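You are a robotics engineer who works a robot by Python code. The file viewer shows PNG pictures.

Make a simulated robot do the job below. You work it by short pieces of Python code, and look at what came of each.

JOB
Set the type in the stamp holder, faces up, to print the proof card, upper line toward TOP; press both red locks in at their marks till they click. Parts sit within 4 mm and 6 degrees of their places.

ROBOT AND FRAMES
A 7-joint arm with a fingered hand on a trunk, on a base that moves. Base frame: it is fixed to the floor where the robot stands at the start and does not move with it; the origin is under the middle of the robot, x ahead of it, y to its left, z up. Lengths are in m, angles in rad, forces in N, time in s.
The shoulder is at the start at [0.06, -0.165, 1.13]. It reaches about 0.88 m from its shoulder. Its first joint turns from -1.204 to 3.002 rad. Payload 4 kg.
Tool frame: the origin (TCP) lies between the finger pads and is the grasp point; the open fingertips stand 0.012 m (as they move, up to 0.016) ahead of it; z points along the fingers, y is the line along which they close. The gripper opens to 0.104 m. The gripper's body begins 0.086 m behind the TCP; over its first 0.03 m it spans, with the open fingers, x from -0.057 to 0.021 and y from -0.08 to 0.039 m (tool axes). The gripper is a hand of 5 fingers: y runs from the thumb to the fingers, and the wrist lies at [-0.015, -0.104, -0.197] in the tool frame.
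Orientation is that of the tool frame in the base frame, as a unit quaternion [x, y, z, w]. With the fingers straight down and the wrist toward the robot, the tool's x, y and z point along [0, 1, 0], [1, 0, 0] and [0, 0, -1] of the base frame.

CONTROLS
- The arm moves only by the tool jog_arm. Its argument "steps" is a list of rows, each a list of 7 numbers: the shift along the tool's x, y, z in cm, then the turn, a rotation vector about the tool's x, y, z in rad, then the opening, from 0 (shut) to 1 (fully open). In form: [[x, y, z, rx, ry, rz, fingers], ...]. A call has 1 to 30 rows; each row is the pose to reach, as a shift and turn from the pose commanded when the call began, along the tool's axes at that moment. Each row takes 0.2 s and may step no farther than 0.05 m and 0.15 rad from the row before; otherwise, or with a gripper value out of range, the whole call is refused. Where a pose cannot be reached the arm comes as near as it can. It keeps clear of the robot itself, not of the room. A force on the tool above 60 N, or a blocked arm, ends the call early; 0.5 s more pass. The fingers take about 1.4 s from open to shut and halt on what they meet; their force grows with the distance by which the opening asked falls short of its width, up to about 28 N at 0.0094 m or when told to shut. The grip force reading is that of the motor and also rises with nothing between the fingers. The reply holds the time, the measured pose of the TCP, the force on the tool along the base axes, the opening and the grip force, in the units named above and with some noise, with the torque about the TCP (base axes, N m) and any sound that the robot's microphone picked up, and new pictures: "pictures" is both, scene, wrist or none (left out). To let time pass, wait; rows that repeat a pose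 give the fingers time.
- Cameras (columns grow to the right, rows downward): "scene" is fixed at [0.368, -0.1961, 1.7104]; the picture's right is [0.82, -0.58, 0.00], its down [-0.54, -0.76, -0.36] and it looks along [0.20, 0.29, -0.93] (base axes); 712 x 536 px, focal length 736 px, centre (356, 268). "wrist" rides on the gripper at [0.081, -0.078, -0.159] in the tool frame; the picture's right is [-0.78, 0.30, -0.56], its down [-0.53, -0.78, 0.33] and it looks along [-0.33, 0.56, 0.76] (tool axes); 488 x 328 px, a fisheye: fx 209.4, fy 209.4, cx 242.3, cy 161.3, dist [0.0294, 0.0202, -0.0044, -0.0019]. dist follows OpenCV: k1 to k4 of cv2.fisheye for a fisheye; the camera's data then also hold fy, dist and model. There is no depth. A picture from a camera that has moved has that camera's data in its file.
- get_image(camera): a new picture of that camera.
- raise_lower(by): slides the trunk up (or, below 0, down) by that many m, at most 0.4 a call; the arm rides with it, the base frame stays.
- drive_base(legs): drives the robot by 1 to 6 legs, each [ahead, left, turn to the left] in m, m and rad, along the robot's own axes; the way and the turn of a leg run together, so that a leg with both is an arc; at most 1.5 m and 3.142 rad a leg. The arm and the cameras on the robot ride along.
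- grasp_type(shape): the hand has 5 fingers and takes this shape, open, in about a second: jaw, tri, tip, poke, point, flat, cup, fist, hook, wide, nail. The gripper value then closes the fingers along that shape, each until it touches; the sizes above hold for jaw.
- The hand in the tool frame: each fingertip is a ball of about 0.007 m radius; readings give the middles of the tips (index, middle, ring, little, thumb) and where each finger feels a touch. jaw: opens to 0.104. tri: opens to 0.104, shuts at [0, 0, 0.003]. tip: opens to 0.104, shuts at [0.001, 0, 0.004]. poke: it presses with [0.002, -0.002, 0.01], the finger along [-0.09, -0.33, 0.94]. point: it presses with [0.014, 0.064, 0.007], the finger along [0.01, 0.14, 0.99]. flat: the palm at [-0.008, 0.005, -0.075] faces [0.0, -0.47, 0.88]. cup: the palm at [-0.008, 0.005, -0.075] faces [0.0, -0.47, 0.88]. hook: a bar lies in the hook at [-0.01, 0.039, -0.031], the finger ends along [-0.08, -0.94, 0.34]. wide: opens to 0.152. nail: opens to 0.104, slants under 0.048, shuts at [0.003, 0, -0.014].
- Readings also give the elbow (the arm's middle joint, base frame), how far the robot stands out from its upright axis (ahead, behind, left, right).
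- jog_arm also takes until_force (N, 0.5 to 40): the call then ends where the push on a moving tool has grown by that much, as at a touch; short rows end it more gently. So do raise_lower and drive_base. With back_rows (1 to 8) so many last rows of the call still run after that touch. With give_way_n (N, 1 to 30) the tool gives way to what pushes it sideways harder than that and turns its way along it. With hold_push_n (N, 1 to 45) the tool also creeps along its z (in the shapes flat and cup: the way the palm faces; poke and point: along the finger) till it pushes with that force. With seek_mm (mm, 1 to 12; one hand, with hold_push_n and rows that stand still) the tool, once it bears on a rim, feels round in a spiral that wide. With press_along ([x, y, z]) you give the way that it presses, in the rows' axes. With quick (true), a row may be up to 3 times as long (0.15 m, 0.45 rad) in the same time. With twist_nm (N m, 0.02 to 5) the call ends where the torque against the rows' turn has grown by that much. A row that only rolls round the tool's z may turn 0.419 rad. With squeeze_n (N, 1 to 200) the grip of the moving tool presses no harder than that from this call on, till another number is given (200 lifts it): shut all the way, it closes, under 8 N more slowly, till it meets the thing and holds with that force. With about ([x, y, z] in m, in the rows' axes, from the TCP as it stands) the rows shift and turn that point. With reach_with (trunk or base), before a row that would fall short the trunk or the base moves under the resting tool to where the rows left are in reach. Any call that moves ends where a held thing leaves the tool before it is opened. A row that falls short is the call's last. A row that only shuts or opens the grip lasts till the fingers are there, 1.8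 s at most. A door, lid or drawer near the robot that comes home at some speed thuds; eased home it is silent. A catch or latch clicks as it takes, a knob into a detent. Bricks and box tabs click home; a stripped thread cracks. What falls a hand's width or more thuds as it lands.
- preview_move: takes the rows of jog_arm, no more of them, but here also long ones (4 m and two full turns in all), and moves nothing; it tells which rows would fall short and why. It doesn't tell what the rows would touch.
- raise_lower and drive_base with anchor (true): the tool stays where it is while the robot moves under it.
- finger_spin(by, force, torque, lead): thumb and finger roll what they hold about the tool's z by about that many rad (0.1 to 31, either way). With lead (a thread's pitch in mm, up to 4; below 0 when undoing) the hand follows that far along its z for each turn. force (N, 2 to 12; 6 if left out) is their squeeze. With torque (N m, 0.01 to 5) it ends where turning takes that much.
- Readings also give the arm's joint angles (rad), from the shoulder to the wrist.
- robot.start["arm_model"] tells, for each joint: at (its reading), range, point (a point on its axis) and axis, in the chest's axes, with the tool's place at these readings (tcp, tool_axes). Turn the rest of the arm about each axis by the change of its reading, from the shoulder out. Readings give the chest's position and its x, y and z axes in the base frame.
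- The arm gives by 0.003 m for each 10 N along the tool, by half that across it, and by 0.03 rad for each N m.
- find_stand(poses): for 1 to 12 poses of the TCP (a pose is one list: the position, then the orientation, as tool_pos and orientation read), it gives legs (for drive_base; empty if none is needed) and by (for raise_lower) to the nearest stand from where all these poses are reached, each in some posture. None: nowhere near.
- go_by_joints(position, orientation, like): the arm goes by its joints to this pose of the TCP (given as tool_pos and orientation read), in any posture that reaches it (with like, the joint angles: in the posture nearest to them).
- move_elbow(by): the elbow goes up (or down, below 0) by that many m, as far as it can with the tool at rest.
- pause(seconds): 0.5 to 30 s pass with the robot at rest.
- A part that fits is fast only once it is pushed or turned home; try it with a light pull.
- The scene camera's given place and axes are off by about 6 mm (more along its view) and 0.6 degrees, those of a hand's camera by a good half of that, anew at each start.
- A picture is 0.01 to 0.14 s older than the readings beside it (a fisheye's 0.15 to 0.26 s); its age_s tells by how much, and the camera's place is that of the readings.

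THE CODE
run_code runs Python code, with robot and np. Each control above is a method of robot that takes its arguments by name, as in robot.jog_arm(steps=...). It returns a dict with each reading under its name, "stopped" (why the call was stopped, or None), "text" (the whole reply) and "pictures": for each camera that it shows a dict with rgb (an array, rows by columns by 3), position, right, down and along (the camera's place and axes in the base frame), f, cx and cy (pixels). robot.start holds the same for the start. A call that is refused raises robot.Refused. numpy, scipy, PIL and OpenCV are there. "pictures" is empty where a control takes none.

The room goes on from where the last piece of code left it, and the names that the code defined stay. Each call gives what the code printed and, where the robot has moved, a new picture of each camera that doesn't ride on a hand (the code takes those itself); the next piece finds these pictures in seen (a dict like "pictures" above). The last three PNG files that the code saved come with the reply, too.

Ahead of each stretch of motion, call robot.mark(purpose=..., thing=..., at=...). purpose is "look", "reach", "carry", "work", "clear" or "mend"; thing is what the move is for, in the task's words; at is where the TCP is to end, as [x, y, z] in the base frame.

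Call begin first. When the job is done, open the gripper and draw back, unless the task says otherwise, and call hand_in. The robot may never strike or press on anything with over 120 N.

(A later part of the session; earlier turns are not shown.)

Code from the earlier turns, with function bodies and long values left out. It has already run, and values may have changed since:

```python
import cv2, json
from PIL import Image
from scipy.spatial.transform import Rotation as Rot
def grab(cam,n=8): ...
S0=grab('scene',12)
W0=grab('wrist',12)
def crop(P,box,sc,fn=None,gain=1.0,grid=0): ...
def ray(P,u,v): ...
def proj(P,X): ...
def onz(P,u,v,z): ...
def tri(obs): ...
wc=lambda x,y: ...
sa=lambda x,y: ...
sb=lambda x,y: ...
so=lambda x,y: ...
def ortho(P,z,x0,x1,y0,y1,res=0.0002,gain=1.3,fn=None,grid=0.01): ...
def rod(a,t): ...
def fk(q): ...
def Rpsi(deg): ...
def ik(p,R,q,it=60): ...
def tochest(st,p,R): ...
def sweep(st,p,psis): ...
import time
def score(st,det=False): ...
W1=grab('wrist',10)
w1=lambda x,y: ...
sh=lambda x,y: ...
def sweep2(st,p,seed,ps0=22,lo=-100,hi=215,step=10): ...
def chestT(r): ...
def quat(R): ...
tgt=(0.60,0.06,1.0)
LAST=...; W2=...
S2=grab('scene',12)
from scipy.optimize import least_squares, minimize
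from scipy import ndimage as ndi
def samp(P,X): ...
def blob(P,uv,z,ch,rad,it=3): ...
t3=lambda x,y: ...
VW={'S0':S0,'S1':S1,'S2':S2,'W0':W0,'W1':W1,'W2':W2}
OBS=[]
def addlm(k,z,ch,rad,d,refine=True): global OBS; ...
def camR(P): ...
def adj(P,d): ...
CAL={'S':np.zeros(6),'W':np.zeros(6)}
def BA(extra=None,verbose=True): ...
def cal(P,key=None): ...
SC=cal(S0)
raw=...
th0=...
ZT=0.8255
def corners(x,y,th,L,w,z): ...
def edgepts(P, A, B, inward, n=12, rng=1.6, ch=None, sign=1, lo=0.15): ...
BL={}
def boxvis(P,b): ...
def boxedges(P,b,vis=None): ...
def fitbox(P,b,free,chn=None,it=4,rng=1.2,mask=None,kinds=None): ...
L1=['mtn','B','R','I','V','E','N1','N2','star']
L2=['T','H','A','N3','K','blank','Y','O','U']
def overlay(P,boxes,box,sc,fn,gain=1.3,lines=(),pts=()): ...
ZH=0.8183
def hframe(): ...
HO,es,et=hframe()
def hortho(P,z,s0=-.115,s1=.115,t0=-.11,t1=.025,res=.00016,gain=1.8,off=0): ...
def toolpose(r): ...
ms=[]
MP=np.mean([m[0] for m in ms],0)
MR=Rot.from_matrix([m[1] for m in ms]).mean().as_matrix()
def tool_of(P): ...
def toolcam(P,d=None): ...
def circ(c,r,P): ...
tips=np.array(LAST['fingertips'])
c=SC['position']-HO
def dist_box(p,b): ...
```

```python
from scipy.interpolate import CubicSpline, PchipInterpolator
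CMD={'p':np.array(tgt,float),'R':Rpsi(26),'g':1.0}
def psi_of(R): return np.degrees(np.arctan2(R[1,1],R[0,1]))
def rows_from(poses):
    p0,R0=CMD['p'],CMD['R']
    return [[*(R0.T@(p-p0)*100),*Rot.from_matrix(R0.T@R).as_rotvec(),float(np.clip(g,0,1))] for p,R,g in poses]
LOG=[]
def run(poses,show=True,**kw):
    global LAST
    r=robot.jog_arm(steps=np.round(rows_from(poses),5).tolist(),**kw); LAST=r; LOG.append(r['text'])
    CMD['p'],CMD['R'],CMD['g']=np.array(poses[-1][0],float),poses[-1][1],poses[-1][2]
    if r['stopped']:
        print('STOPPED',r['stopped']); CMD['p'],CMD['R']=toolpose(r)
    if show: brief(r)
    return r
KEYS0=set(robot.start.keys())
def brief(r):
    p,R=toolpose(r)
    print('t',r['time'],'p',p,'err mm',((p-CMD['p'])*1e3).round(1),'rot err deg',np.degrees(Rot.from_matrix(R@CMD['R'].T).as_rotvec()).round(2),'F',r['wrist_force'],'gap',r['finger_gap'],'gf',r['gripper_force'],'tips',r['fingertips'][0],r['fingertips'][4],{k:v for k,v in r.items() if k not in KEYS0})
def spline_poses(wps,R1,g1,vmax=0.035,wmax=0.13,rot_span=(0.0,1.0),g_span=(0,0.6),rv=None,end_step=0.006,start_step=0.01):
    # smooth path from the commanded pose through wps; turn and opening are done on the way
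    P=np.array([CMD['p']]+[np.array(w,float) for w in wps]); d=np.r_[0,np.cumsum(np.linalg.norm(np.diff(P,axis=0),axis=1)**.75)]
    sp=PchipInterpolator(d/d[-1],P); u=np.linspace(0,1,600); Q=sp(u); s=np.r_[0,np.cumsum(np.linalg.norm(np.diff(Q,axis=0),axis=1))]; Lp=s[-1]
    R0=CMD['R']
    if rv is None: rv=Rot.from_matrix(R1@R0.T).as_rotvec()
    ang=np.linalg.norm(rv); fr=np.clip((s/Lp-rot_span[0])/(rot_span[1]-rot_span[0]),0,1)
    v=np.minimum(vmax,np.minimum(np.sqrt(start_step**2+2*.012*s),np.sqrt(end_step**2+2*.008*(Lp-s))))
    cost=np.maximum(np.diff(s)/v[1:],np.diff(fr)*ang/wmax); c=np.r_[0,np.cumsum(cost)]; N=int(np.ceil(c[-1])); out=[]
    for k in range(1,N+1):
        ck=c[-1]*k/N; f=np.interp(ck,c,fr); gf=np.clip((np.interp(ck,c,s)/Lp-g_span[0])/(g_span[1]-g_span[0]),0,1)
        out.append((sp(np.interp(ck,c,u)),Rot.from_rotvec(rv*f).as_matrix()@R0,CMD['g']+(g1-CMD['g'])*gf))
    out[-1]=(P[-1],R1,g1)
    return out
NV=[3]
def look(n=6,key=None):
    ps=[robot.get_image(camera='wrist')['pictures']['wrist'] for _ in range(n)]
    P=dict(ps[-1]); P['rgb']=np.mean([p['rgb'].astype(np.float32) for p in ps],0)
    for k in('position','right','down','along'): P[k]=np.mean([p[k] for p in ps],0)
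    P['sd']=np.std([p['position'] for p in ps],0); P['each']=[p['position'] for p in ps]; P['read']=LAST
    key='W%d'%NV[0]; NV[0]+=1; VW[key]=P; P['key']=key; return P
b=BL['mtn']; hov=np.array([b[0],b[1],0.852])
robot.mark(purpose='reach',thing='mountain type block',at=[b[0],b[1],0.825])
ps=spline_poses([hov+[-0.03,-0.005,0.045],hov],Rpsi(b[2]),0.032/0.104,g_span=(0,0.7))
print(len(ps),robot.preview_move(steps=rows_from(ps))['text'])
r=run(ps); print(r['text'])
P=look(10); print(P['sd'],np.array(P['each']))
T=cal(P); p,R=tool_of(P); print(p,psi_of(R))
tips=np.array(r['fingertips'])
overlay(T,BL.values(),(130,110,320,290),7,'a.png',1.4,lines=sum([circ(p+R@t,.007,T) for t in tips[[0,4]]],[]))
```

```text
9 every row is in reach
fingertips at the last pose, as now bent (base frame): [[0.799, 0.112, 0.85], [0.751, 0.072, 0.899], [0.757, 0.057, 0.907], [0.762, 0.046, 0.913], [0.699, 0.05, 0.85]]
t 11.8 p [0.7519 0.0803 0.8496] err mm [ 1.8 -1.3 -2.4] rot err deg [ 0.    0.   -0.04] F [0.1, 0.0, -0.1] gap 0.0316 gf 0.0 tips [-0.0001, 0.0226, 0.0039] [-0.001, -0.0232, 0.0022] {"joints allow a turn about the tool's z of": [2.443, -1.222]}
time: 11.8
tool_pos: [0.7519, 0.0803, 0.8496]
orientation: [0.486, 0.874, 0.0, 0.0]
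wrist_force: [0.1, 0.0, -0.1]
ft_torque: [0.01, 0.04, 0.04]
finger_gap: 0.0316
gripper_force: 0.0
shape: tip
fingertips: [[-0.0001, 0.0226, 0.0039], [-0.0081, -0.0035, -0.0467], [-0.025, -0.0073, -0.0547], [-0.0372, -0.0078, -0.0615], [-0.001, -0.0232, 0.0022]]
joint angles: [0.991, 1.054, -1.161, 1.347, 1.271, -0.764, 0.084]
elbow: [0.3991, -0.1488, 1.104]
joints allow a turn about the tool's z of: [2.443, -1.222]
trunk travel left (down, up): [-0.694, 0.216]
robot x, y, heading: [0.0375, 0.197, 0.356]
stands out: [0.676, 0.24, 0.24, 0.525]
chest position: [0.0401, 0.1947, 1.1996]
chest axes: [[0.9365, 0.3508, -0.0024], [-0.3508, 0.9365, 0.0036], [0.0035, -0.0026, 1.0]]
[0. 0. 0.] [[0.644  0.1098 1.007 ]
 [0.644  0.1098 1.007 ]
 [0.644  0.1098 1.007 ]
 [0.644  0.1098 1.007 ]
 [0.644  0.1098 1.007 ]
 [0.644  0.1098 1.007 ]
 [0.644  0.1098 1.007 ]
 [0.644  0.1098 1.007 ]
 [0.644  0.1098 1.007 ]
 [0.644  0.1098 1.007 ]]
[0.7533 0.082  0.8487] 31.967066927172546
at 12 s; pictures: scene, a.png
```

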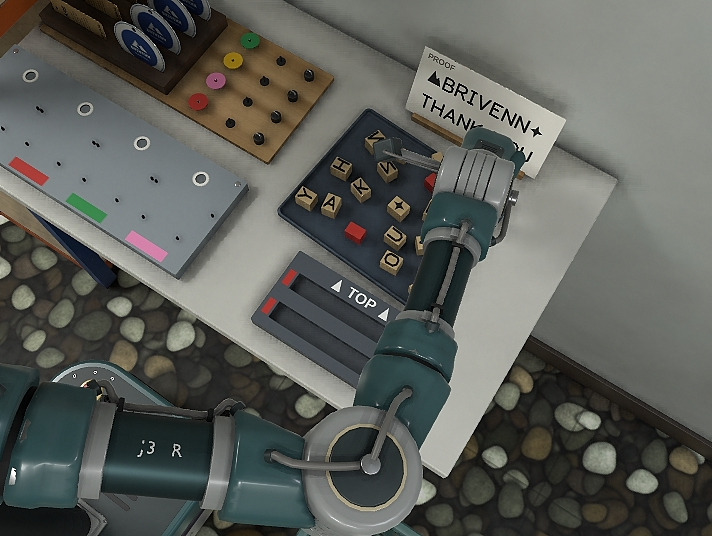

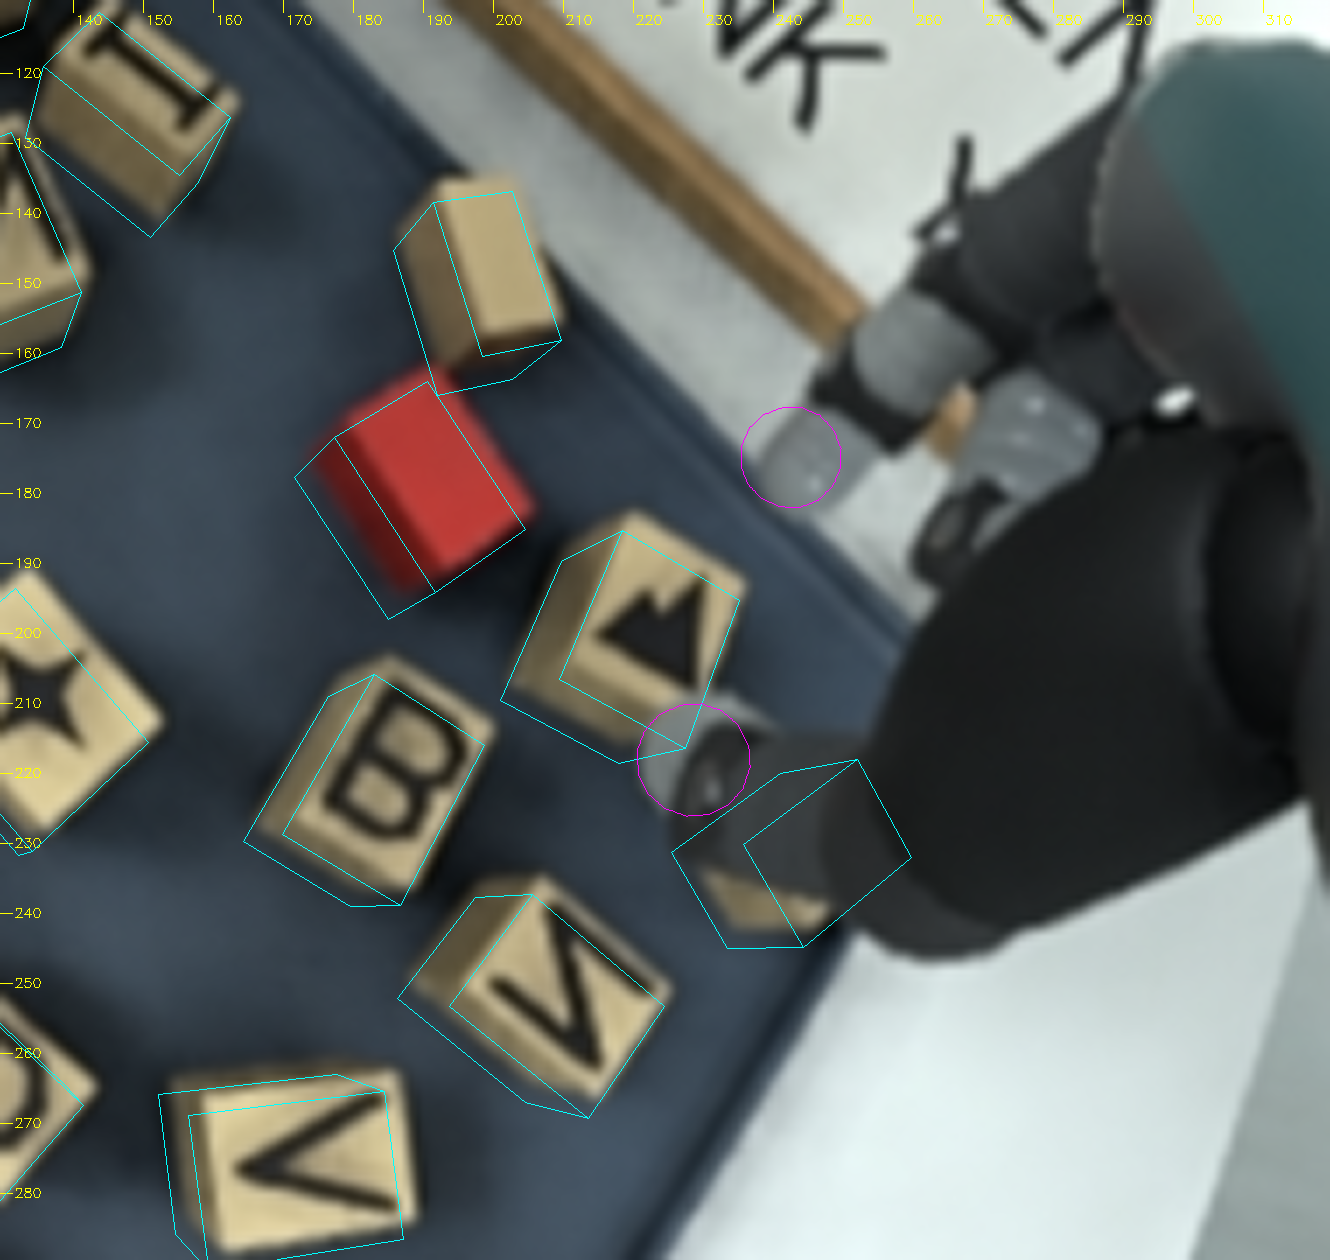

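```python
import copy
for k in BL:
    b=BL[k].copy(); b[3]=.02405
    if k=='blank': b[5]=ZT-.003; b[:2]=onz(SC,*proj(SC,np.array([*b[:2],ZT])),b[5])[:2]
    b[6]=ZT-.0207 if k[0]!='L' else ZT-.020
    BL[k],e=fitbox(SC,b,[0,1,2,4]+([5] if k in('blank','L1','L2') else []))
    print(k,BL[k][:2],BL[k][2].round(1),(BL[k][4]*1e3).round(1),(BL[k][5]).round(4),end=' | ')
def hit_boxes(o,X,boxes):
    # is the sight line from o to X blocked by a box?
    out=np.zeros(len(X),bool)
    for b in boxes:
        a=np.radians(b[2]); R=np.array([[np.cos(a),np.sin(a),0],[-np.sin(a),np.cos(a),0],[0,0,1]]); c=np.array([b[0],b[1],(b[5]+b[6])/2]); h=np.array([b[3],b[4],b[5]-b[6]])/2+.0015
        oo=R@(o-c); d=(X-o)@R.T; t1=(-h-oo)/d; t2=(h-oo)/d
        tn=np.minimum(t1,t2).max(1); tf=np.maximum(t1,t2).min(1); out|=(tn<tf)
    return out
def meas(P,A,B,inn,ch,sign,rng,lo=.15,step=1.5,boxes=(),ok_fn=None,gmin=.3):
    n_=max(3,int(np.linalg.norm(proj(P,A)-proj(P,B))/step)); t=np.linspace(lo,1-lo,n_)[:,None]; X=A+(B-A)*t; X2=A+(B-A)*(t+.002)
    uv=proj(P,X); d=proj(P,X2)-uv; d/=np.linalg.norm(d,axis=1)[:,None]; nn=np.stack([-d[:,1],d[:,0]],1)
    e=(B-A)/np.linalg.norm(B-A); w=inn-A; w-=e*(w@e); w/=np.linalg.norm(w)
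    nn*=np.sign(((proj(P,X+w*.001)-uv)*nn).sum(1))[:,None]
    s=np.arange(-rng-1.5,rng+1.51,.1); pts=uv[:,None]+nn[:,None]*s[None,:,None]
    v=ndi.map_coordinates(ch,[pts[...,1],pts[...,0]],order=3,prefilter=False,mode='nearest')
    g=ndi.gaussian_filter1d(v,4,axis=1,order=1)*sign*10; g[:,:15]=-1e9; g[:,-15:]=-1e9
    k=g.argmax(1); pt=uv+nn*s[k][:,None]; ok=(g.max(1)>gmin)&(k>15)&(k<len(s)-16)
    H,Wd=ch.shape; ok&=(pt[:,0]>4)&(pt[:,0]<Wd-5)&(pt[:,1]>4)&(pt[:,1]<H-5)
    if len(boxes): ok&=~hit_boxes(P['position'],X,boxes)
    col=lambda q:np.stack([ndi.map_coordinates(P['rgb'][...,c],[q[:,1],q[:,0]],order=1,mode='nearest') for c in range(3)],-1)
    if ok_fn: ok&=ok_fn(col(pt+nn*2),col(pt-nn*2.5),pt)
    return X[ok],pt[ok],nn[ok]
def chan(P,name):
    key='ch_'+name; c=P['rgb']
    if key not in P: P[key]=ndi.spline_filter({'R':c[...,0],'Y':c.mean(-1),'RG':c[...,0]-c[...,1],'RB':c[...,0]-c[...,2]}[name].astype(float),3)
    return P[key]
HANDPOLY=np.array([(236,176),(244,160),(262,135),(290,112),(488,100),(488,328),(330,328),(318,250),(255,252),(222,238),(217,216),(228,205),(250,207),(256,190),(240,188)],np.int32)
HMASK=cv2.fillPoly(np.zeros((328,488),np.uint8),[HANDPOLY],1)
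yy,xx=np.mgrid[:328,:488]; HMASK[np.hypot(xx-242.3,yy-161.3)>225]=1
def free(pt,M=None):
    M=HMASK if M is None else M
    return M[np.clip(pt[:,1].round().astype(int),0,327),np.clip(pt[:,0].round().astype(int),0,487)]==0
def block_obs(P,boxes,rng,M=None):
    ob=[]
    okf=lambda i,o,pt:(i[:,0]-i[:,2]>8)&(o[:,0]-o[:,2]<2)&(o[:,0]<90)&free(pt,M)
    for k,b in boxes.items():
        if k[0]=='L': continue
        oth=[c for j,c in boxes.items() if j!=k]
        for kind,A,B,inn in boxedges(P,b):
            if kind=='top_in': continue
            X,pt,nn=meas(P,A,B,inn,chan(P,'R'),1,rng,boxes=oth,ok_fn=okf,gmin=4)
            if len(X): ob.append((X,pt,nn,0))
    return ob
def solve_pose(P,ob,P0,sp=.003,sr=.003,blobs=(),nb=3):
    X=np.vstack([o[0] for o in ob]); pt=np.vstack([o[1] for o in ob]); nn=np.vstack([o[2] for o in ob]); cl=np.concatenate([[o[3]]*len(o[0]) for o in ob])
    def f(x):
        Q=adj(P0,x[:6]); r=((proj(Q,X)-pt)*nn).sum(1)-x[6:][cl]
        return np.r_[r/.3,x[:3]/sp,x[3:6]/sr,x[6:]/.3,np.concatenate([(proj(Q,Xb)-u)/.07 for Xb,u in blobs]) if blobs else []]
    s=least_squares(f,np.zeros(6+nb),loss='soft_l1',x_scale=[.001]*6+[.3]*nb)
    return adj(P0,s.x[:6]),s.x,np.median(abs(s.fun[:len(X)]))*.3,len(X)
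def loc_blocks(P,boxes,M=None,sr=.003,P0=None,rngs=(5,2,1.5)):
    P0=cal(P) if P0 is None else P0
    for c in('R','Y'): chan(P0,c)
    Q=P0
    for rng in rngs: Q,x,e,n_=solve_pose(Q,block_obs(Q,boxes,rng,M),P0,sr=sr)
    print('loc',(x[:3]*1e3).round(2),(x[3:6]*1e3).round(2),'bias',x[6:].round(2),'res',round(e,2),n_); return Q
Q3=loc_blocks(VW['W3'],BL,sr=.02)
overlay(Q3,BL.values(),(40,60,290,328),5,'a.png',1.4)
Q2=loc_blocks(W2,BL,M=np.zeros_like(HMASK),sr=.003,rngs=(2,1.5))
```

```text
N1 [0.7057 0.2156] 2.1 18.3 0.8255 | I [0.7218 0.1814] 116.2 12.1 0.8255 | N2 [0.6934 0.1702] 88.5 18.3 0.8255 | H [0.6427 0.2086] 114.9 18.9 0.8255 | K [0.6454 0.1662] 91.5 16.8 0.8255 | Y [0.5777 0.198 ] 112.0 18.5 0.8255 | A [0.5994 0.1699] 31.0 19.1 0.8255 | star [0.6709 0.1141] 102.2 19.1 0.8255 | L1 [0.6025 0.1183] 112.2 15.9 0.8251 | U [0.6415 0.0821] 104.9 18.0 0.8255 | blank [0.7597 0.139 ] 76.9 13.1 0.8225 | L2 [0.7326 0.1152] 94.2 16.2 0.8255 | mtn [0.7502 0.0816] 31.8 20.9 0.8255 | B [0.7055 0.0844] 27.4 17.2 0.8255 | R [0.7569 0.0408] -2.7 17.7 0.8255 | N3 [0.7095 0.0485] 106.6 18.4 0.8255 | V [0.669  0.0511] -28.3 18.8 0.8255 | O [0.6171 0.0567] 113.3 19.2 0.8255 | T [0.6615 0.008 ] 30.6 16.9 0.8255 | E [0.62   0.0021] 80.7 16.3 0.8255 | loc [-3.11  3.01 -1.54] [2.64 8.94 1.89] bias [0.05 0.   0.  ] res 0.15 878
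loc [-5.37  2.   -0.12] [ 8.11 13.47  1.21] bias [0.13 0.   0.  ] res 0.13 498
at 12 s; pictures: a.png
```

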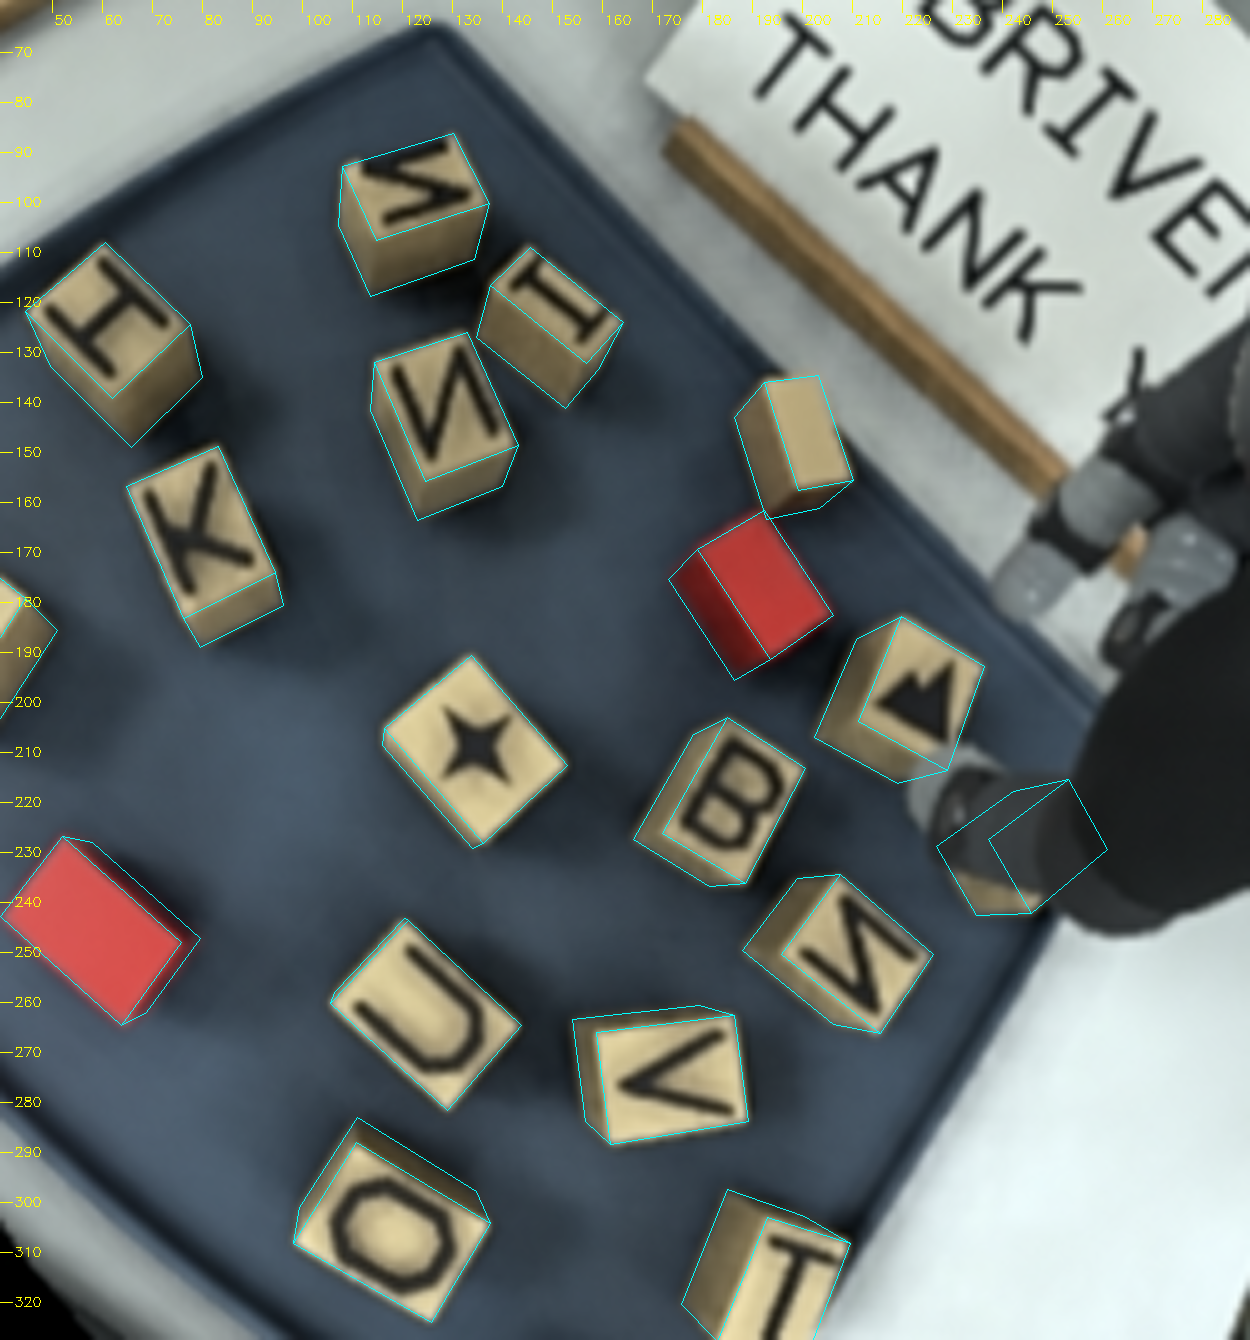

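```python
def edge_obs(P,boxes,rng,M,scene=False):
    # edge points as (block, corner index a, corner index b, t, pixel, normal, class)
    out=[]
    okf=lambda i,o,pt:(i[:,0]-i[:,2]>8)&(o[:,0]-o[:,2]<4)&(o[:,0]<90)&(free(pt,M) if not scene else True)
    for k,b in boxes.items():
        C=np.vstack([corners(*b[:5],b[5]),corners(*b[:5],b[6])]); oth=[c for j,c in boxes.items() if j!=k]
        for kind,A,B,inn in boxedges(P,b):
            if kind=='top_in' or k[0]=='L': continue
            ia=np.linalg.norm(C-A,axis=1).argmin(); ib=np.linalg.norm(C-B,axis=1).argmin()
            X,pt,nn=meas(P,A,B,inn,chan(P,'R'),1,rng,boxes=oth,ok_fn=okf,gmin=4,step=1.2 if scene else 2)
            t=(X-A)@(B-A)/((B-A)@(B-A))
            for j in range(len(X)): out.append((k,ia,ib,t[j],*pt[j],*nn[j],0 if kind=='top' else 1))
    return out
EOB={}
EOB['S0']=edge_obs(SC,BL,1.2,None,True); EOB['W2']=edge_obs(Q2,BL,1.5,np.zeros_like(HMASK)); EOB['W3']=edge_obs(Q3,BL,1.5,HMASK)
EOB['W0']=edge_obs(cal(W0,'W0'),BL,1.2,np.zeros_like(HMASK))
TIPOBS=[(np.array([-0.0001,0.0226,0.0039]),(242.5,176.5)),(np.array([-0.001,-0.0232,0.0022]),(229,217)),(np.array([-0.0001,0.0587,0.0022]),(254.5,147)),(np.array([-0.0002,-0.0601,0.002]),(214,258.5))]
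SG=np.array([[1,1],[1,-1],[-1,-1],[-1,1]]*2)
from scipy.sparse import lil_matrix
def BA2(extra=None):
    global ZT,ZB,ZH,SC,HO,es,et
    names=sorted({o[0] for o in OBS}); wv=sorted({o[1] for o in OBS if o[1][0]=='W'}|{v for v in EOB if v[0]=='W'}); bn=[k for k in BL0 if k[0]!='L']
    X0=np.array([CAL['X'][nm] if nm in CAL['X'] else tri([(VW[v],*u) for k,v,u in OBS if k==nm])[0] for nm in names])
    B0=np.array([[BL0[k][0],BL0[k][1],np.radians(BL0[k][2]),BL0[k][4]] for k in bn])
    E={v:(np.array([bn.index(o[0]) for o in ob]),np.array([o[1:] for o in ob])) for v,ob in EOB.items()}
    sizes=[6,6,6*len(wv),X0.size,B0.size,4,4]; ix=np.cumsum([0]+sizes)
    x0=np.r_[CAL['S'],CAL['W'],np.concatenate([CAL['dv'].get(v,np.zeros(6)) for v in wv]),X0.ravel(),B0.ravel(),BL0['T'][3],BL0['T'][5],BL0['T'][6],BL0['blank'][5],np.zeros(4)]
    ibl=bn.index('blank')
    def f(x):
        ds,dw,dv,X,B,G,bias=[x[ix[i]:ix[i+1]] for i in range(7)]; dv=dict(zip(wv,dv.reshape(-1,6))); X=X.reshape(-1,3); B=B.reshape(-1,4)
        C={v:(adj(VW[v],ds) if v[0]=='S' else adj(adj(VW[v],dw),dv[v])) for v in {o[1] for o in OBS}|set(E)}
        r=[(proj(C[v],X[names.index(k)])-u)/(0.6 if k.startswith('m_') else 0.12) for k,v,u in OBS]
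        for v,(bi,a) in E.items():
            ia=a[:,0].astype(int); ib=a[:,1].astype(int); t=a[:,2]; sg=SG[ia]*(1-t[:,None])+SG[ib]*t[:,None]; hb=(ia>3)*(1-t)+(ib>3)*t
            b=B[bi]; u=sg[:,0]*G[0]/2; w=sg[:,1]*b[:,3]/2; c,s=np.cos(b[:,2]),np.sin(b[:,2]); zt=np.where(bi==ibl,G[3],G[1])
            Xe=np.stack([b[:,0]+u*c-w*s,b[:,1]+u*s+w*c,zt*(1-hb)+G[2]*hb],1)
            r.append((((proj(C[v],Xe)-a[:,3:5])*a[:,5:7]).sum(1)-bias[a[:,7].astype(int)+(2 if v[0]=='W' else 0)])/.4)
        r.append(ds/np.array([.006,.006,.01,.01,.01,.01])); r.append(dw/np.array([.0035,.0035,.005,.006,.006,.006])); r.append(bias/.3)
        for v in wv: r.append(dv[v]/np.array([.0008]*3+[.002]*3))
        hz=[X[names.index(k),2] for k in('mark1','mark2','tri1','tri2')]; r.append((np.array(hz)-np.mean(hz))/0.0001)
        T=toolcam(W2,dw); r+= [(proj(T,a)-u)/1.2 for a,u in TIPOBS]
        if extra: r.append(extra(ds,dw,dict(zip(names,X)),G))
        return np.concatenate(r)
    sol=least_squares(f,x0,loss='soft_l1',x_scale='jac',max_nfev=15); x=sol.x
    ds,dw,dv,X,B,G,bias=[x[ix[i]:ix[i+1]] for i in range(7)]; sd=np.sqrt(np.diag(np.linalg.inv(sol.jac.T@sol.jac)))
    CAL.update(S=ds,W=dw,dv=dict(zip(wv,dv.reshape(-1,6))),X=dict(zip(names,X.reshape(-1,3))),bias=bias)
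    print('cost',sol.cost,'ds',ds*1e3,'\ndw',dw*1e3,'sd',sd[6:12]*1e3,'\nG',G,'bias',bias,sd[-4:])
    for v in wv: print(v,(CAL['dv'][v]*1e3).round(2))
    ZT,ZB=G[1],G[2]; ZH=CAL['X']['tri1'][2]; SC=cal(S0); HO,es,et=hframe(); print('ZH',ZH,'HO',HO,'ang',np.degrees(np.arctan2(et[1],et[0])),'pitch',(CAL['X']['mark1']-CAL['X']['mark2'])@et)
    for k,b in zip(bn,B.reshape(-1,4)): BL0[k]=np.array([b[0],b[1],np.degrees(b[2]),G[0],b[3],G[3] if k=='blank' else G[1],G[2]])
    for k in('L1','L2'):
        b=BL0[k].copy(); X=np.array([onz(SC,*uv,ZT) for uv in raw[k]]).mean(0); b[:2]=X[:2]; b[5]=ZT; b[6]=ZB; BL0[k],_=fitbox(SC,b,[0,1,2,3,4,5])
    for k in BL: BL[k]=BL0[k].copy()
    print({k:(round(b[2],1).item(),round(b[4]*1e3,2).item()) for k,b in BL0.items()}); print('tips',[(proj(toolcam(W2),a)-u).round(1) for a,u in TIPOBS])
    print('sums',sum(BL0[k][4] for k in L1),sum(BL0[k][4] for k in L2),BL0['L1'],BL0['L2'])
MP=np.array([0.0812,-0.0778,-0.1585])
BL0=copy.deepcopy(BL); t=time.time(); BA2(); print(time.time()-t)
Q3=cal(VW['W3'],'W3')
def tool_vis(Q):
    T=toolcam(Q); R=camR(Q)@camR(T).T; return Q['position']-R@T['position'],R
p,R=tool_vis(Q3); print(p,psi_of(R),R[:,2],BL['mtn'],CMD['p'])
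```

```text
cost 213.03200326244055 ds [-1.0511  4.3714 -5.9893  9.3229 13.3553 -2.8099] 
dw [ 2.2503  5.1045  2.6651  0.9721 -1.2841  5.0162] sd [0.7145 1.0012 2.3189 2.1793 2.1037 2.8236] 
G [0.0237 0.8275 0.8065 0.824 ] bias [0.1192 0.0748 0.4432 0.1015] [0.0562 0.046  0.0493 0.0378]
W0 [ 0.19 -0.01  0.3  -1.57 -3.75 -0.32]
W1 [-0.33 -0.45  0.03  0.38 -1.04 -0.29]
W2 [0.03 0.38 0.3  7.36 1.   0.89]
W3 [ 0.03 -0.14 -0.71 -0.52  2.61  0.44]
ZH 0.8182005396590847 HO [0.554  0.0391 0.8182] ang 22.10035309065866 pitch 0.046043258264852324
{'N1': (1.3, 17.77), 'I': (116.8, 11.66), 'N2': (88.4, 17.77), 'H': (114.8, 18.06), 'K': (91.5, 16.49), 'Y': (111.8, 18.02), 'A': (31.1, 18.85), 'star': (102.3, 18.69), 'L1': (112.2, 16.05), 'U': (105.4, 17.44), 'blank': (76.4, 12.91), 'L2': (94.1, 16.32), 'mtn': (31.7, 20.5), 'B': (27.4, 17.07), 'R': (-2.7, 17.5), 'N3': (106.5, 17.84), 'V': (-28.6, 18.26), 'O': (113.2, 18.62), 'T': (30.3, 16.3), 'E': (81.0, 15.98)}
tips [array([ 0.3, -0.7]), array([0.4, 1.6]), array([-1. ,  0.7]), array([ 0.4, -0.2])]
sums 0.1551956436927095 0.1545457893418779 [  0.6037   0.1212 112.2107   0.0241   0.016    0.8256   0.8065] [ 0.7343  0.1184 94.1254  0.0242  0.0163  0.8262  0.8065]
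12.735684871673584
[0.7526 0.0819 0.8492] 31.88113892890829 [ 0.0004 -0.0011 -1.    ] [ 0.7513  0.0844 31.6508  0.0237  0.0205  0.8275  0.8065] [0.7501 0.0816 0.852 ]
at 12 s; pictures: none, as the robot has not moved
```

```python
def rel_target(Q,p_des,psi_des):
    # commanded pose that takes the tool, as seen by the camera, to the wanted pose
    p,R=tool_vis(Q); return CMD['p']+(np.array(p_des)-p),Rot.from_euler('z',np.radians(((psi_des-psi_of(R))+180)%360-180)).as_matrix()@CMD['R']
def pick_rows(Q,b,dz=-0.0025,off=(0,0),psi=None):
    psi=b[2] if psi is None else psi; Rr=Rpsi(psi)
    des=np.array([b[0],b[1],b[5]+dz])+Rr[:,0]*(0.0005+off[0])+Rr[:,1]*(0.0003+off[1])
    p1,R1=rel_target(Q,des,psi); p0=CMD['p']; g=CMD['g']; print('corr',((p1-p0)*1e3).round(1),round(psi_of(R1)-psi_of(CMD['R']),2))
    ps=[(np.r_[p0[:2]+(p1-p0)[:2]*a,p0[2]+(p1-p0)[2]*c],R1,g) for a,c in((.8,.2),(1,.55),(1,.85),(1,1))]
    return ps+[(p1,R1,g),(p1,R1,0.0)]
robot.mark(purpose='reach',thing='mountain type block',at=[0.751,0.084,0.825])
r=run(pick_rows(Q3,BL['mtn']),squeeze_n=10); print(r['text'])
P=look(); Q=loc_blocks(P,{k:v for k,v in BL.items() if k!='mtn'}); p,R=tool_vis(Q); print(p,psi_of(R),tool_of(P)[0])
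tips=np.array(r['fingertips'])
overlay(Q,BL.values(),(180,150,290,260),12,'a.png',1.4,lines=sum([circ(p+R@t,.007,Q) for t in tips[[0,4]]],[]))
```

```text
corr [ -1.4   3.1 -24.2] -0.23
t 14.8 p [0.7492 0.084  0.8274] err mm [ 0.4 -0.7 -0.4] rot err deg [0.   0.   0.19] F [0.8, -0.2, -0.9] gap 0.0218 gf 9.9 tips [-0.0006, 0.0158, 0.0041] [0.0007, -0.0185, 0.002] {'mean force': [-0.19, 0.15, 0.06], 'touch': [[0.0, 0.0119, 0.004], None, None, None, [0.0008, -0.0117, 0.0023]], "joints allow a turn about the tool's z of": [2.443, -1.222]}
time: 14.8
tool_pos: [0.7492, 0.084, 0.8274]
orientation: [0.486, 0.874, 0.0, 0.0]
wrist_force: [0.8, -0.2, -0.9]
mean force: [-0.19, 0.15, 0.06]
ft_torque: [0.01, 0.03, 0.0]
finger_gap: 0.0218
gripper_force: 9.9
shape: tip
fingertips: [[-0.0006, 0.0158, 0.0041], [-0.0081, -0.0033, -0.0565], [-0.0253, -0.0061, -0.0645], [-0.0363, -0.0073, -0.069], [0.0007, -0.0185, 0.002]]
touch: [[0.0, 0.0119, 0.004], -, -, -, [0.0008, -0.0117, 0.0023]]
joint angles: [0.956, 1.033, -1.166, 1.326, 1.248, -0.724, 0.093]
elbow: [0.3984, -0.1483, 1.0984]
joints allow a turn about the tool's z of: [2.443, -1.222]
trunk travel left (down, up): [-0.694, 0.216]
robot x, y, heading: [0.0375, 0.197, 0.356]
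stands out: [0.674, 0.24, 0.24, 0.522]
chest position: [0.0402, 0.1947, 1.1996]
chest axes: [[0.9365, 0.3508, -0.0024], [-0.3508, 0.9365, 0.0036], [0.0035, -0.0026, 1.0]]
loc [ 0.97 -1.05  2.31] [-0.08 -0.11  1.3 ] bias [0.25 0.   0.  ] res 0.06 851
[0.7503 0.0852 0.8263] 31.87205662536842 [0.7478 0.0848 0.8272]
at 15 s; pictures: scene, a.png
```

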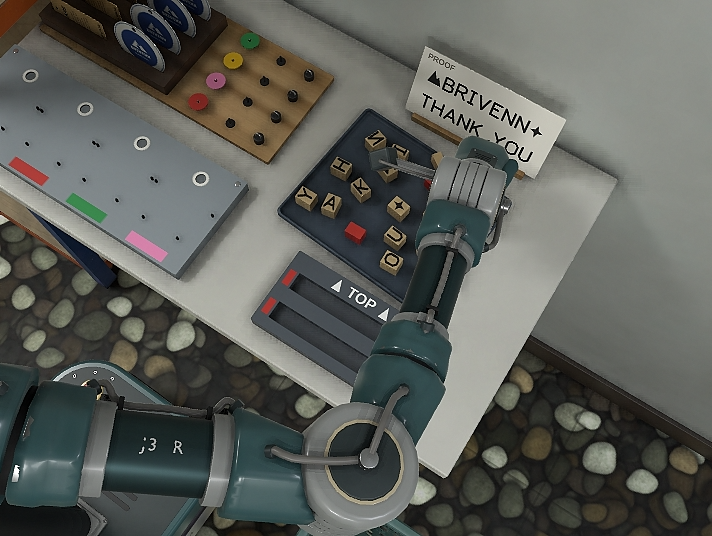

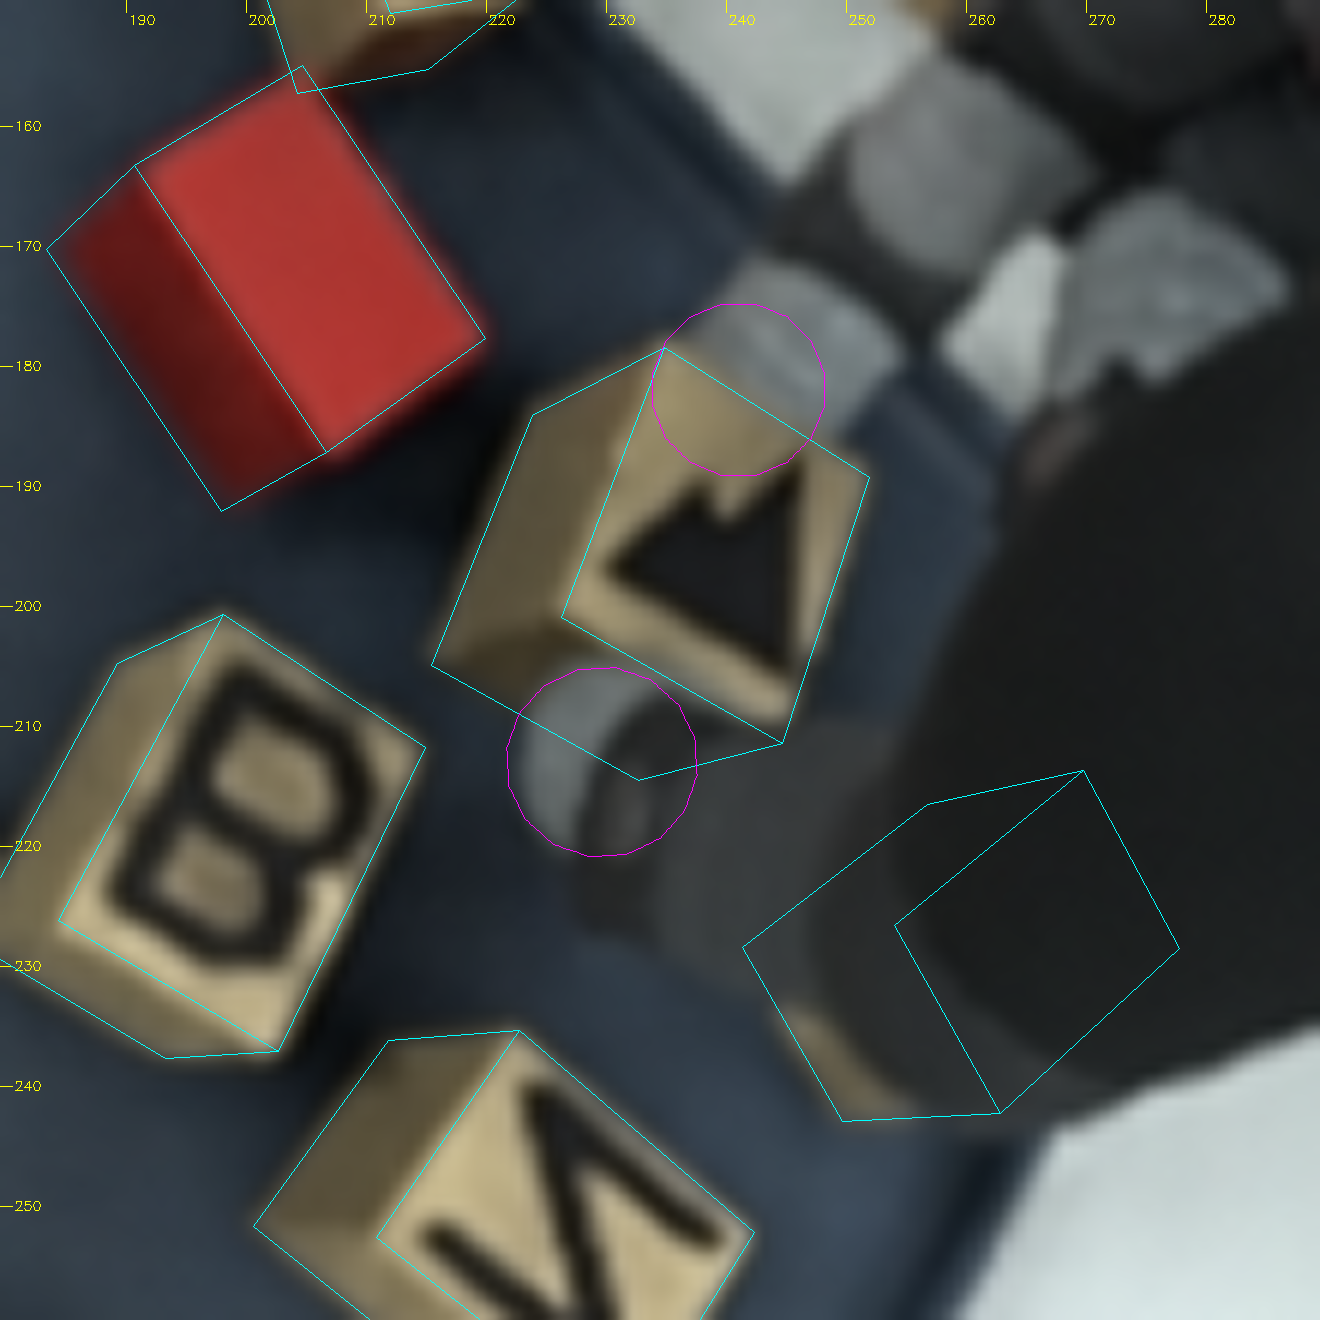

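```python
def H(s,t,z=None): 
    X=HO+s*es+t*et; X=X.copy(); X[2]=ZH if z is None else z; return X
def st(X): d=np.asarray(X)[:2]-HO[:2]; return np.array([d@es[:2],d@et[:2]])
def medge(P,A,B,inn,sign,rng=1.5,chn='Y'):
    X,pt,nn=meas(P,A,B,inn,chan(P,chn),sign,rng,lo=.02,step=1,gmin=1)
    return np.array([st(onz(P,*u,ZH)) for u in pt])
for nm,P in(('S0',SC),('S2',cal(S2)),('W2',cal(W2,'W2')),('W0',cal(W0,'W0')),('W1',cal(W1,'W1'))):
    o=[]
    s0,s1=(-.05,.07) if nm!='S2' else(-.085,-.055)
    for t,tin in((-.011,-.02),(-.036,-.02),(-.057,-.07),(-.082,-.07)):
        q=medge(P,H(s0,t),H(s1,t),H(0,tin),-1); o.append((round(np.median(q[:,1])*1e3,2).item(),round(np.degrees(np.polyfit(q[:,0],q[:,1],1)[0]),2).item()))
    for s in(.087,-.087):
        for t0,t1 in((-.014,-.033),(-.06,-.079)):
            q=medge(P,H(s,t0),H(s,t1),H(0,t0),-1); o.append(round(np.median(q[:,0])*1e3,2).item() if len(q) else None)
    print(nm,o)
print({k:(st(CAL['X'][k])*1e3).round(2) for k in('mark1','mark2','tri1','tri2')})
# held block: fit in the tool frame
def held_corners(h,w,ht,L=0.0238):
    R=Rot.from_rotvec(h[3:6]).as_matrix(); loc=np.array([[sx*w/2,sy*L/2,z] for z in(0,ht) for sx,sy in((1,1),(1,-1),(-1,-1),(-1,1))])
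    return h[:3]+loc@R.T
HE=[(0,1,2,1,'in'),(1,2,0,1,'near'),(2,3,0,1,'top'),(3,0,1,1,'top'),(4,5,0,1,'bot'),(0,4,1,1,'vert'),(5,6,1,1,'botn')]
def fit_held(P,w,ht,h0,red=False,sig=(.003,.0005,.002,.02,.05,.04),fn=None,skip=(),verbose=True):
    T=toolcam(P); h=np.array(h0,float); h0=h.copy(); ch=chan(T,'RG' if red else 'RB'); chY=chan(T,'R')
    for rng in(3,1.5,1.2):
        C=held_corners(h,w,ht); ob=[]
        for ia,ib,ii,sg,kind in HE:
            if kind in skip: continue
            A,B=C[ia],C[ib]
            if kind=='botn': B=A+(B-A)*.35
            X,pt,nn=meas(T,A,B,C[ii],chY if kind=='in' else ch,1,rng,step=1,gmin=1.5,lo=.12)
            t=(X-C[ia])@(C[ib]-C[ia])/np.sum((C[ib]-C[ia])**2); ob.append((ia,ib,t,pt,nn,kind))
        def f(x):
            C=held_corners(x[:6],w,ht)
            r=[(((proj(T,C[ia]+(C[ib]-C[ia])*t[:,None])-pt)*nn).sum(1)-(0 if kind=='in' else x[6]))/.4 for ia,ib,t,pt,nn,kind in ob]
            return np.concatenate(r+[(x[:6]-h0)/np.array(sig),[(x[6]-.3)/.3]])
        s=least_squares(f,np.r_[h,.3],loss='cauchy',x_scale=[.001]*3+[.03]*3+[.3]); h=s.x[:6]
    C=held_corners(h,w,ht); bc=C[4:].mean(0)
    if verbose: print('held top',(h[:3]*1e3).round(2),'rot deg',np.degrees(h[3:]).round(2),'bottom',(bc*1e3).round(2),'bias',s.x[6].round(2),[(k,len(t),round(np.median(((proj(T,C[ia]+(C[ib]-C[ia])*t[:,None])-pt)*nn).sum(1)),2).item() if len(t) else None) for ia,ib,t,pt,nn,k in ob])
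    if fn: overlay(T,[],(205,165,265,225),14,fn,1.6,lines=[(C[a],C[b]) for a,b,*_ in HE])
    return h
P4=VW['W4']; Q4=Q; p,R=tool_vis(Q4); b=BL['mtn']
h0=np.r_[R.T@(np.array([b[0],b[1],b[5]])-p),0,0,0]; print(h0); h0[1]=.0001
HH=fit_held(P4,b[4],b[5]-b[6],h0,sig=(.003,.002,.0003,.01,.01,.04),fn='a.png')
```

```text
S0 [(-11.0, 0.05), (-36.39, -0.0), (-57.13, 0.06), (-82.5, 0.05), 87.0, 87.0, -86.12, -87.24]
S2 [(-11.13, -0.09), (-36.26, 0.23), (-57.25, -2.13), (-82.5, 8.03), 87.13, 87.0, -87.12, -87.12]
W2 [(-10.84, -0.09), (-36.0, 0.08), (-57.0, -0.03), (-82.07, 0.15), 86.71, 86.72, -86.82, -86.82]
W0 [(-11.0, 0.02), (-36.43, 0.09), (-57.0, 0.05), (-82.79, -0.01), 87.11, 87.0, -87.22, -86.79]
W1 [(-10.33, 0.17), (-36.23, 0.45), (-56.33, -0.48), (-82.48, 0.34), 87.69, 87.79, -86.35, -86.36]
{'mark1': array([ 95.07, -23.38]), 'mark2': array([ 95.04, -69.42]), 'tri1': array([35.77, -0.  ]), 'tri2': array([-35.77,  -0.  ])}
[-0.0012  0.0004 -0.0012  0.      0.      0.    ]
held top [-0.79  0.59 -1.22] rot deg [ 0.01 -0.29  0.79] bottom [-0.9   0.59 19.71] bias 0.36 [('in', 24, 0.17), ('near', 17, -0.78), ('top', 23, 0.7), ('top', 20, 0.24), ('bot', 22, 0.5), ('vert', 12, 0.23), ('botn', 7, -0.02)]
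at 15 s; pictures: a.png
```

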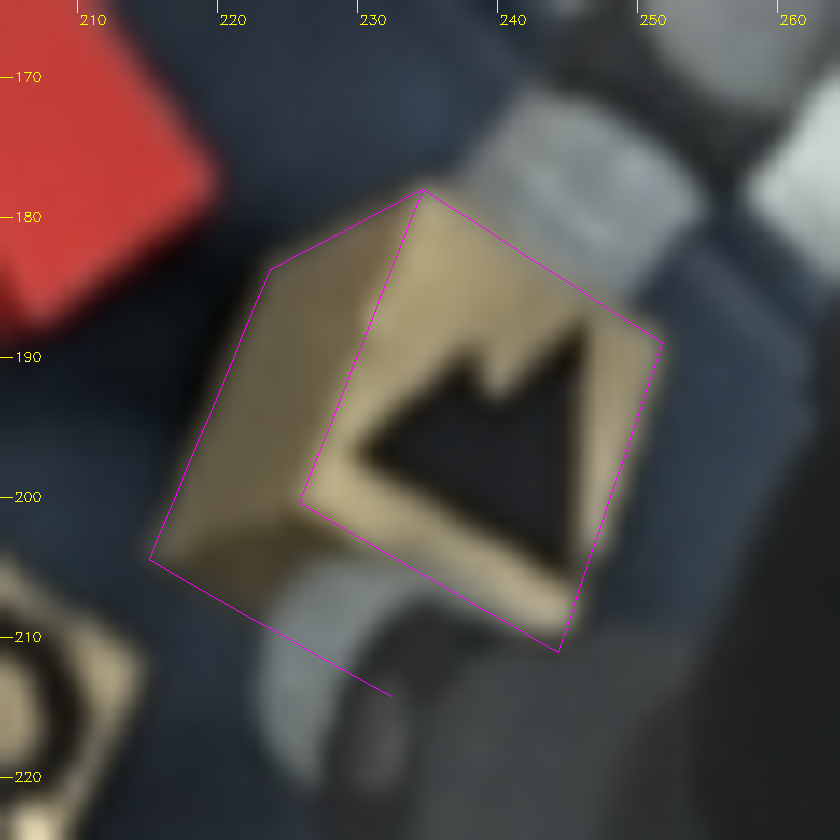

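```python
TC={1:-0.02355,2:-0.06965}; GW=0.0252; SE=0.08705
HANG=np.degrees(np.arctan2(et[1],et[0]))
PLACED={}
def place_pose(h,w,ht,s,line,zb,rev=False):
    # tool pose that puts the held block's bottom centre at groove place s, height zb
    psi=HANG+np.degrees(h[5])+(180 if rev else 0); R=Rpsi(psi); bc=held_corners(h,w,ht)[4:].mean(0)
    return H(s,TC[line],zb)-R@bc,psi
cur='mtn'; b=BL.pop(cur); w=b[4]; ht=b[5]-b[6]
pd,psi=place_pose(HH,w,ht,-SE+w/2+.003,1,ZH+.005); pd=pd-np.array([.0015,.0005,-.0015])
robot.mark(purpose='carry',thing='mountain type block',at=pd.round(4).tolist())
p0=CMD['p']; d=pd-p0; d[2]=0
ps=spline_poses([p0+[0,0,.022],np.r_[(p0+d*.15)[:2],.866],np.r_[(p0+d*.85)[:2],.866],pd],Rpsi(psi),0.0,rot_span=(.15,.9))
print(len(ps)); r=run(ps)
P=look(); 
def holder_obs(P,rng,M=None,boxes=()):
    ob=[]; ch=chan(P,'Y'); gray=lambda i,o,pt:free(pt,M)&(abs(i[:,0]-i[:,2]+12)<14)&(abs(o[:,0]-o[:,2]+12)<14)&(o.mean(1)<130)&(o.mean(1)>45)
    for ln in(1,2):
        for sg in(1,-1):
            for a in np.arange(-SE+.002,SE-.01,.0425):
                X,pt,nn=meas(P,H(a,TC[ln]+sg*GW/2),H(a+.0425,TC[ln]+sg*GW/2),H(0,TC[ln]),ch,-1,rng,lo=.02,step=2,boxes=boxes,ok_fn=gray,gmin=1.5)
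                if len(X): ob.append((X,pt,nn,1))
            X,pt,nn=meas(P,H(sg*SE,TC[ln]-GW/2),H(sg*SE,TC[ln]+GW/2),H(0,TC[ln]),ch,-1,rng,step=1,boxes=boxes,ok_fn=gray,gmin=1.5)
            if len(X): ob.append((X,pt,nn,1))
    return ob
def holder_blobs(P,M=None,boxes=()):
    out=[]
    for k,chn,rad in(('mark1','red',.016),('mark2','red',.016),('tri1','white',.0125),('tri2','white',.0125)):
        X=CAL['X'][k]; ring=X+.013*np.array([[np.cos(a),np.sin(a),0] for a in np.arange(0,6.28,.5)]); uv=proj(P,ring)
        if uv.min()<3 or uv[:,0].max()>484 or uv[:,1].max()>324 or not free(uv,M).all() or hit_boxes(P['position'],ring,boxes).any(): continue
        out.append((X,blob(P,proj(P,X),ZH,chn,rad)))
    return out
def held_mask(P,h,w,ht):
    M=HMASK.copy()
    if h is not None:
        hull=cv2.convexHull(proj(toolcam(P),held_corners(h,w,ht)).round().astype(np.int32)); m=cv2.fillPoly(np.zeros_like(M),[hull],1); M|=cv2.dilate(m,np.ones((9,9),np.uint8))
    return M
def loc_all(P,M=None,rngs=(3,1.5,1.2),sr=.003,tray=True):
    P0=cal(P)
    for c in('R','Y'): chan(P0,c)
    Q=P0; bx=list(PLACED.values())
    for i,rng in enumerate(rngs):
        ob=holder_obs(Q,rng,M,bx); bl=holder_blobs(Q,M,bx)
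        if tray: ob+=block_obs(Q,BL,rng,M)
        Q,x,e,n_=solve_pose(Q,ob,P0,sr=sr,blobs=bl)
    print('loc',(x[:3]*1e3).round(2),(x[3:6]*1e3).round(2),'bias',x[6:].round(2),'res',round(e,2),'n',[sum(len(o[0]) for o in ob if o[3]==c) for c in(0,1)],'blobs',[(proj(Q,X)-u).round(2).tolist() for X,u in bl]); return Q
def groove_lines():
    out=[]
    for ln in(1,2):
        c=[H(a*SE,TC[ln]+b_*GW/2) for a,b_ in((1,1),(1,-1),(-1,-1),(-1,1))]; out+=[(c[i],c[(i+1)%4]) for i in range(4)]
    return out
def held_world(Q,h,w,ht,line):
    p,R=tool_vis(Q); C=p+held_corners(h,w,ht)@R.T; bc=C[4:].mean(0); a=st(bc); u=C[4]-C[5]; yaw=(np.degrees(np.arctan2(u[1],u[0]))-HANG+90)%180-90
    print('block bottom: s %.2f (right face %.2f, left %.2f) t off %.2f  z over rim %.2f yaw %.2f'%(a[0]*1e3,(a[0]-w/2)*1e3,(a[0]+w/2)*1e3,(a[1]-TC[line])*1e3,(bc[2]-ZH)*1e3,yaw),'| vis-cmd',((p-CMD['p'])*1e3).round(1)); return C,a,bc[2],yaw
H2=fit_held(P,w,ht,HH,sig=(.001,.001,.0003,.01,.04,.03),skip=('near',))
Q=loc_all(P,held_mask(P,H2,w,ht)); C,a,zb,yaw=held_world(Q,H2,w,ht,1)
overlay(Q,BL.values(),(40,40,300,300),5,'a.png',1.5,lines=groove_lines()+[(C[a],C[b]) for a,b,*_ in HE])
crop(P,(180,150,290,260),10,'b.png',1.7,10);
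```

```text
10
t 17.3 p [ 0.557  -0.0375  0.8454] err mm [-0.6  0.6  1. ] rot err deg [ 0.16  0.03 -0.04] F [-0.1, 0.4, -1.3] gap 0.022 gf 10.6 tips [-0.0006, 0.0158, 0.0041] [0.0011, -0.0167, 0.0022] {'touch': [[-0.0004, 0.0127, 0.0043], None, None, None, [0.0009, -0.0123, 0.0014]], "joints allow a turn about the tool's z of": [2.443, 0.0]}
held top [-1.34  0.77 -1.23] rot deg [ 0.    1.22 -0.09] bottom [-0.89  0.77 19.68] bias 0.32 [('in', 2, -0.99), ('top', 23, 0.3), ('top', 20, 0.25), ('bot', 22, 0.35), ('vert', 12, 0.38), ('botn', 7, 0.29)]
loc [ 0.93 -2.64  0.86] [-2.98 -1.8  -0.39] bias [ 0.23 -0.13  0.  ] res 0.08 n [505, 353] blobs [[-0.1, -0.01], [-0.14, -0.02], [-0.13, -0.01], [-0.07, 0.14]]
block bottom: s -71.53 (right face -81.78, left -61.28) t off 0.19  z over rim 6.57 yaw 1.07 | vis-cmd [0.7 2.5 0. ]
at 17 s; pictures: scene, a.png, b.png
```

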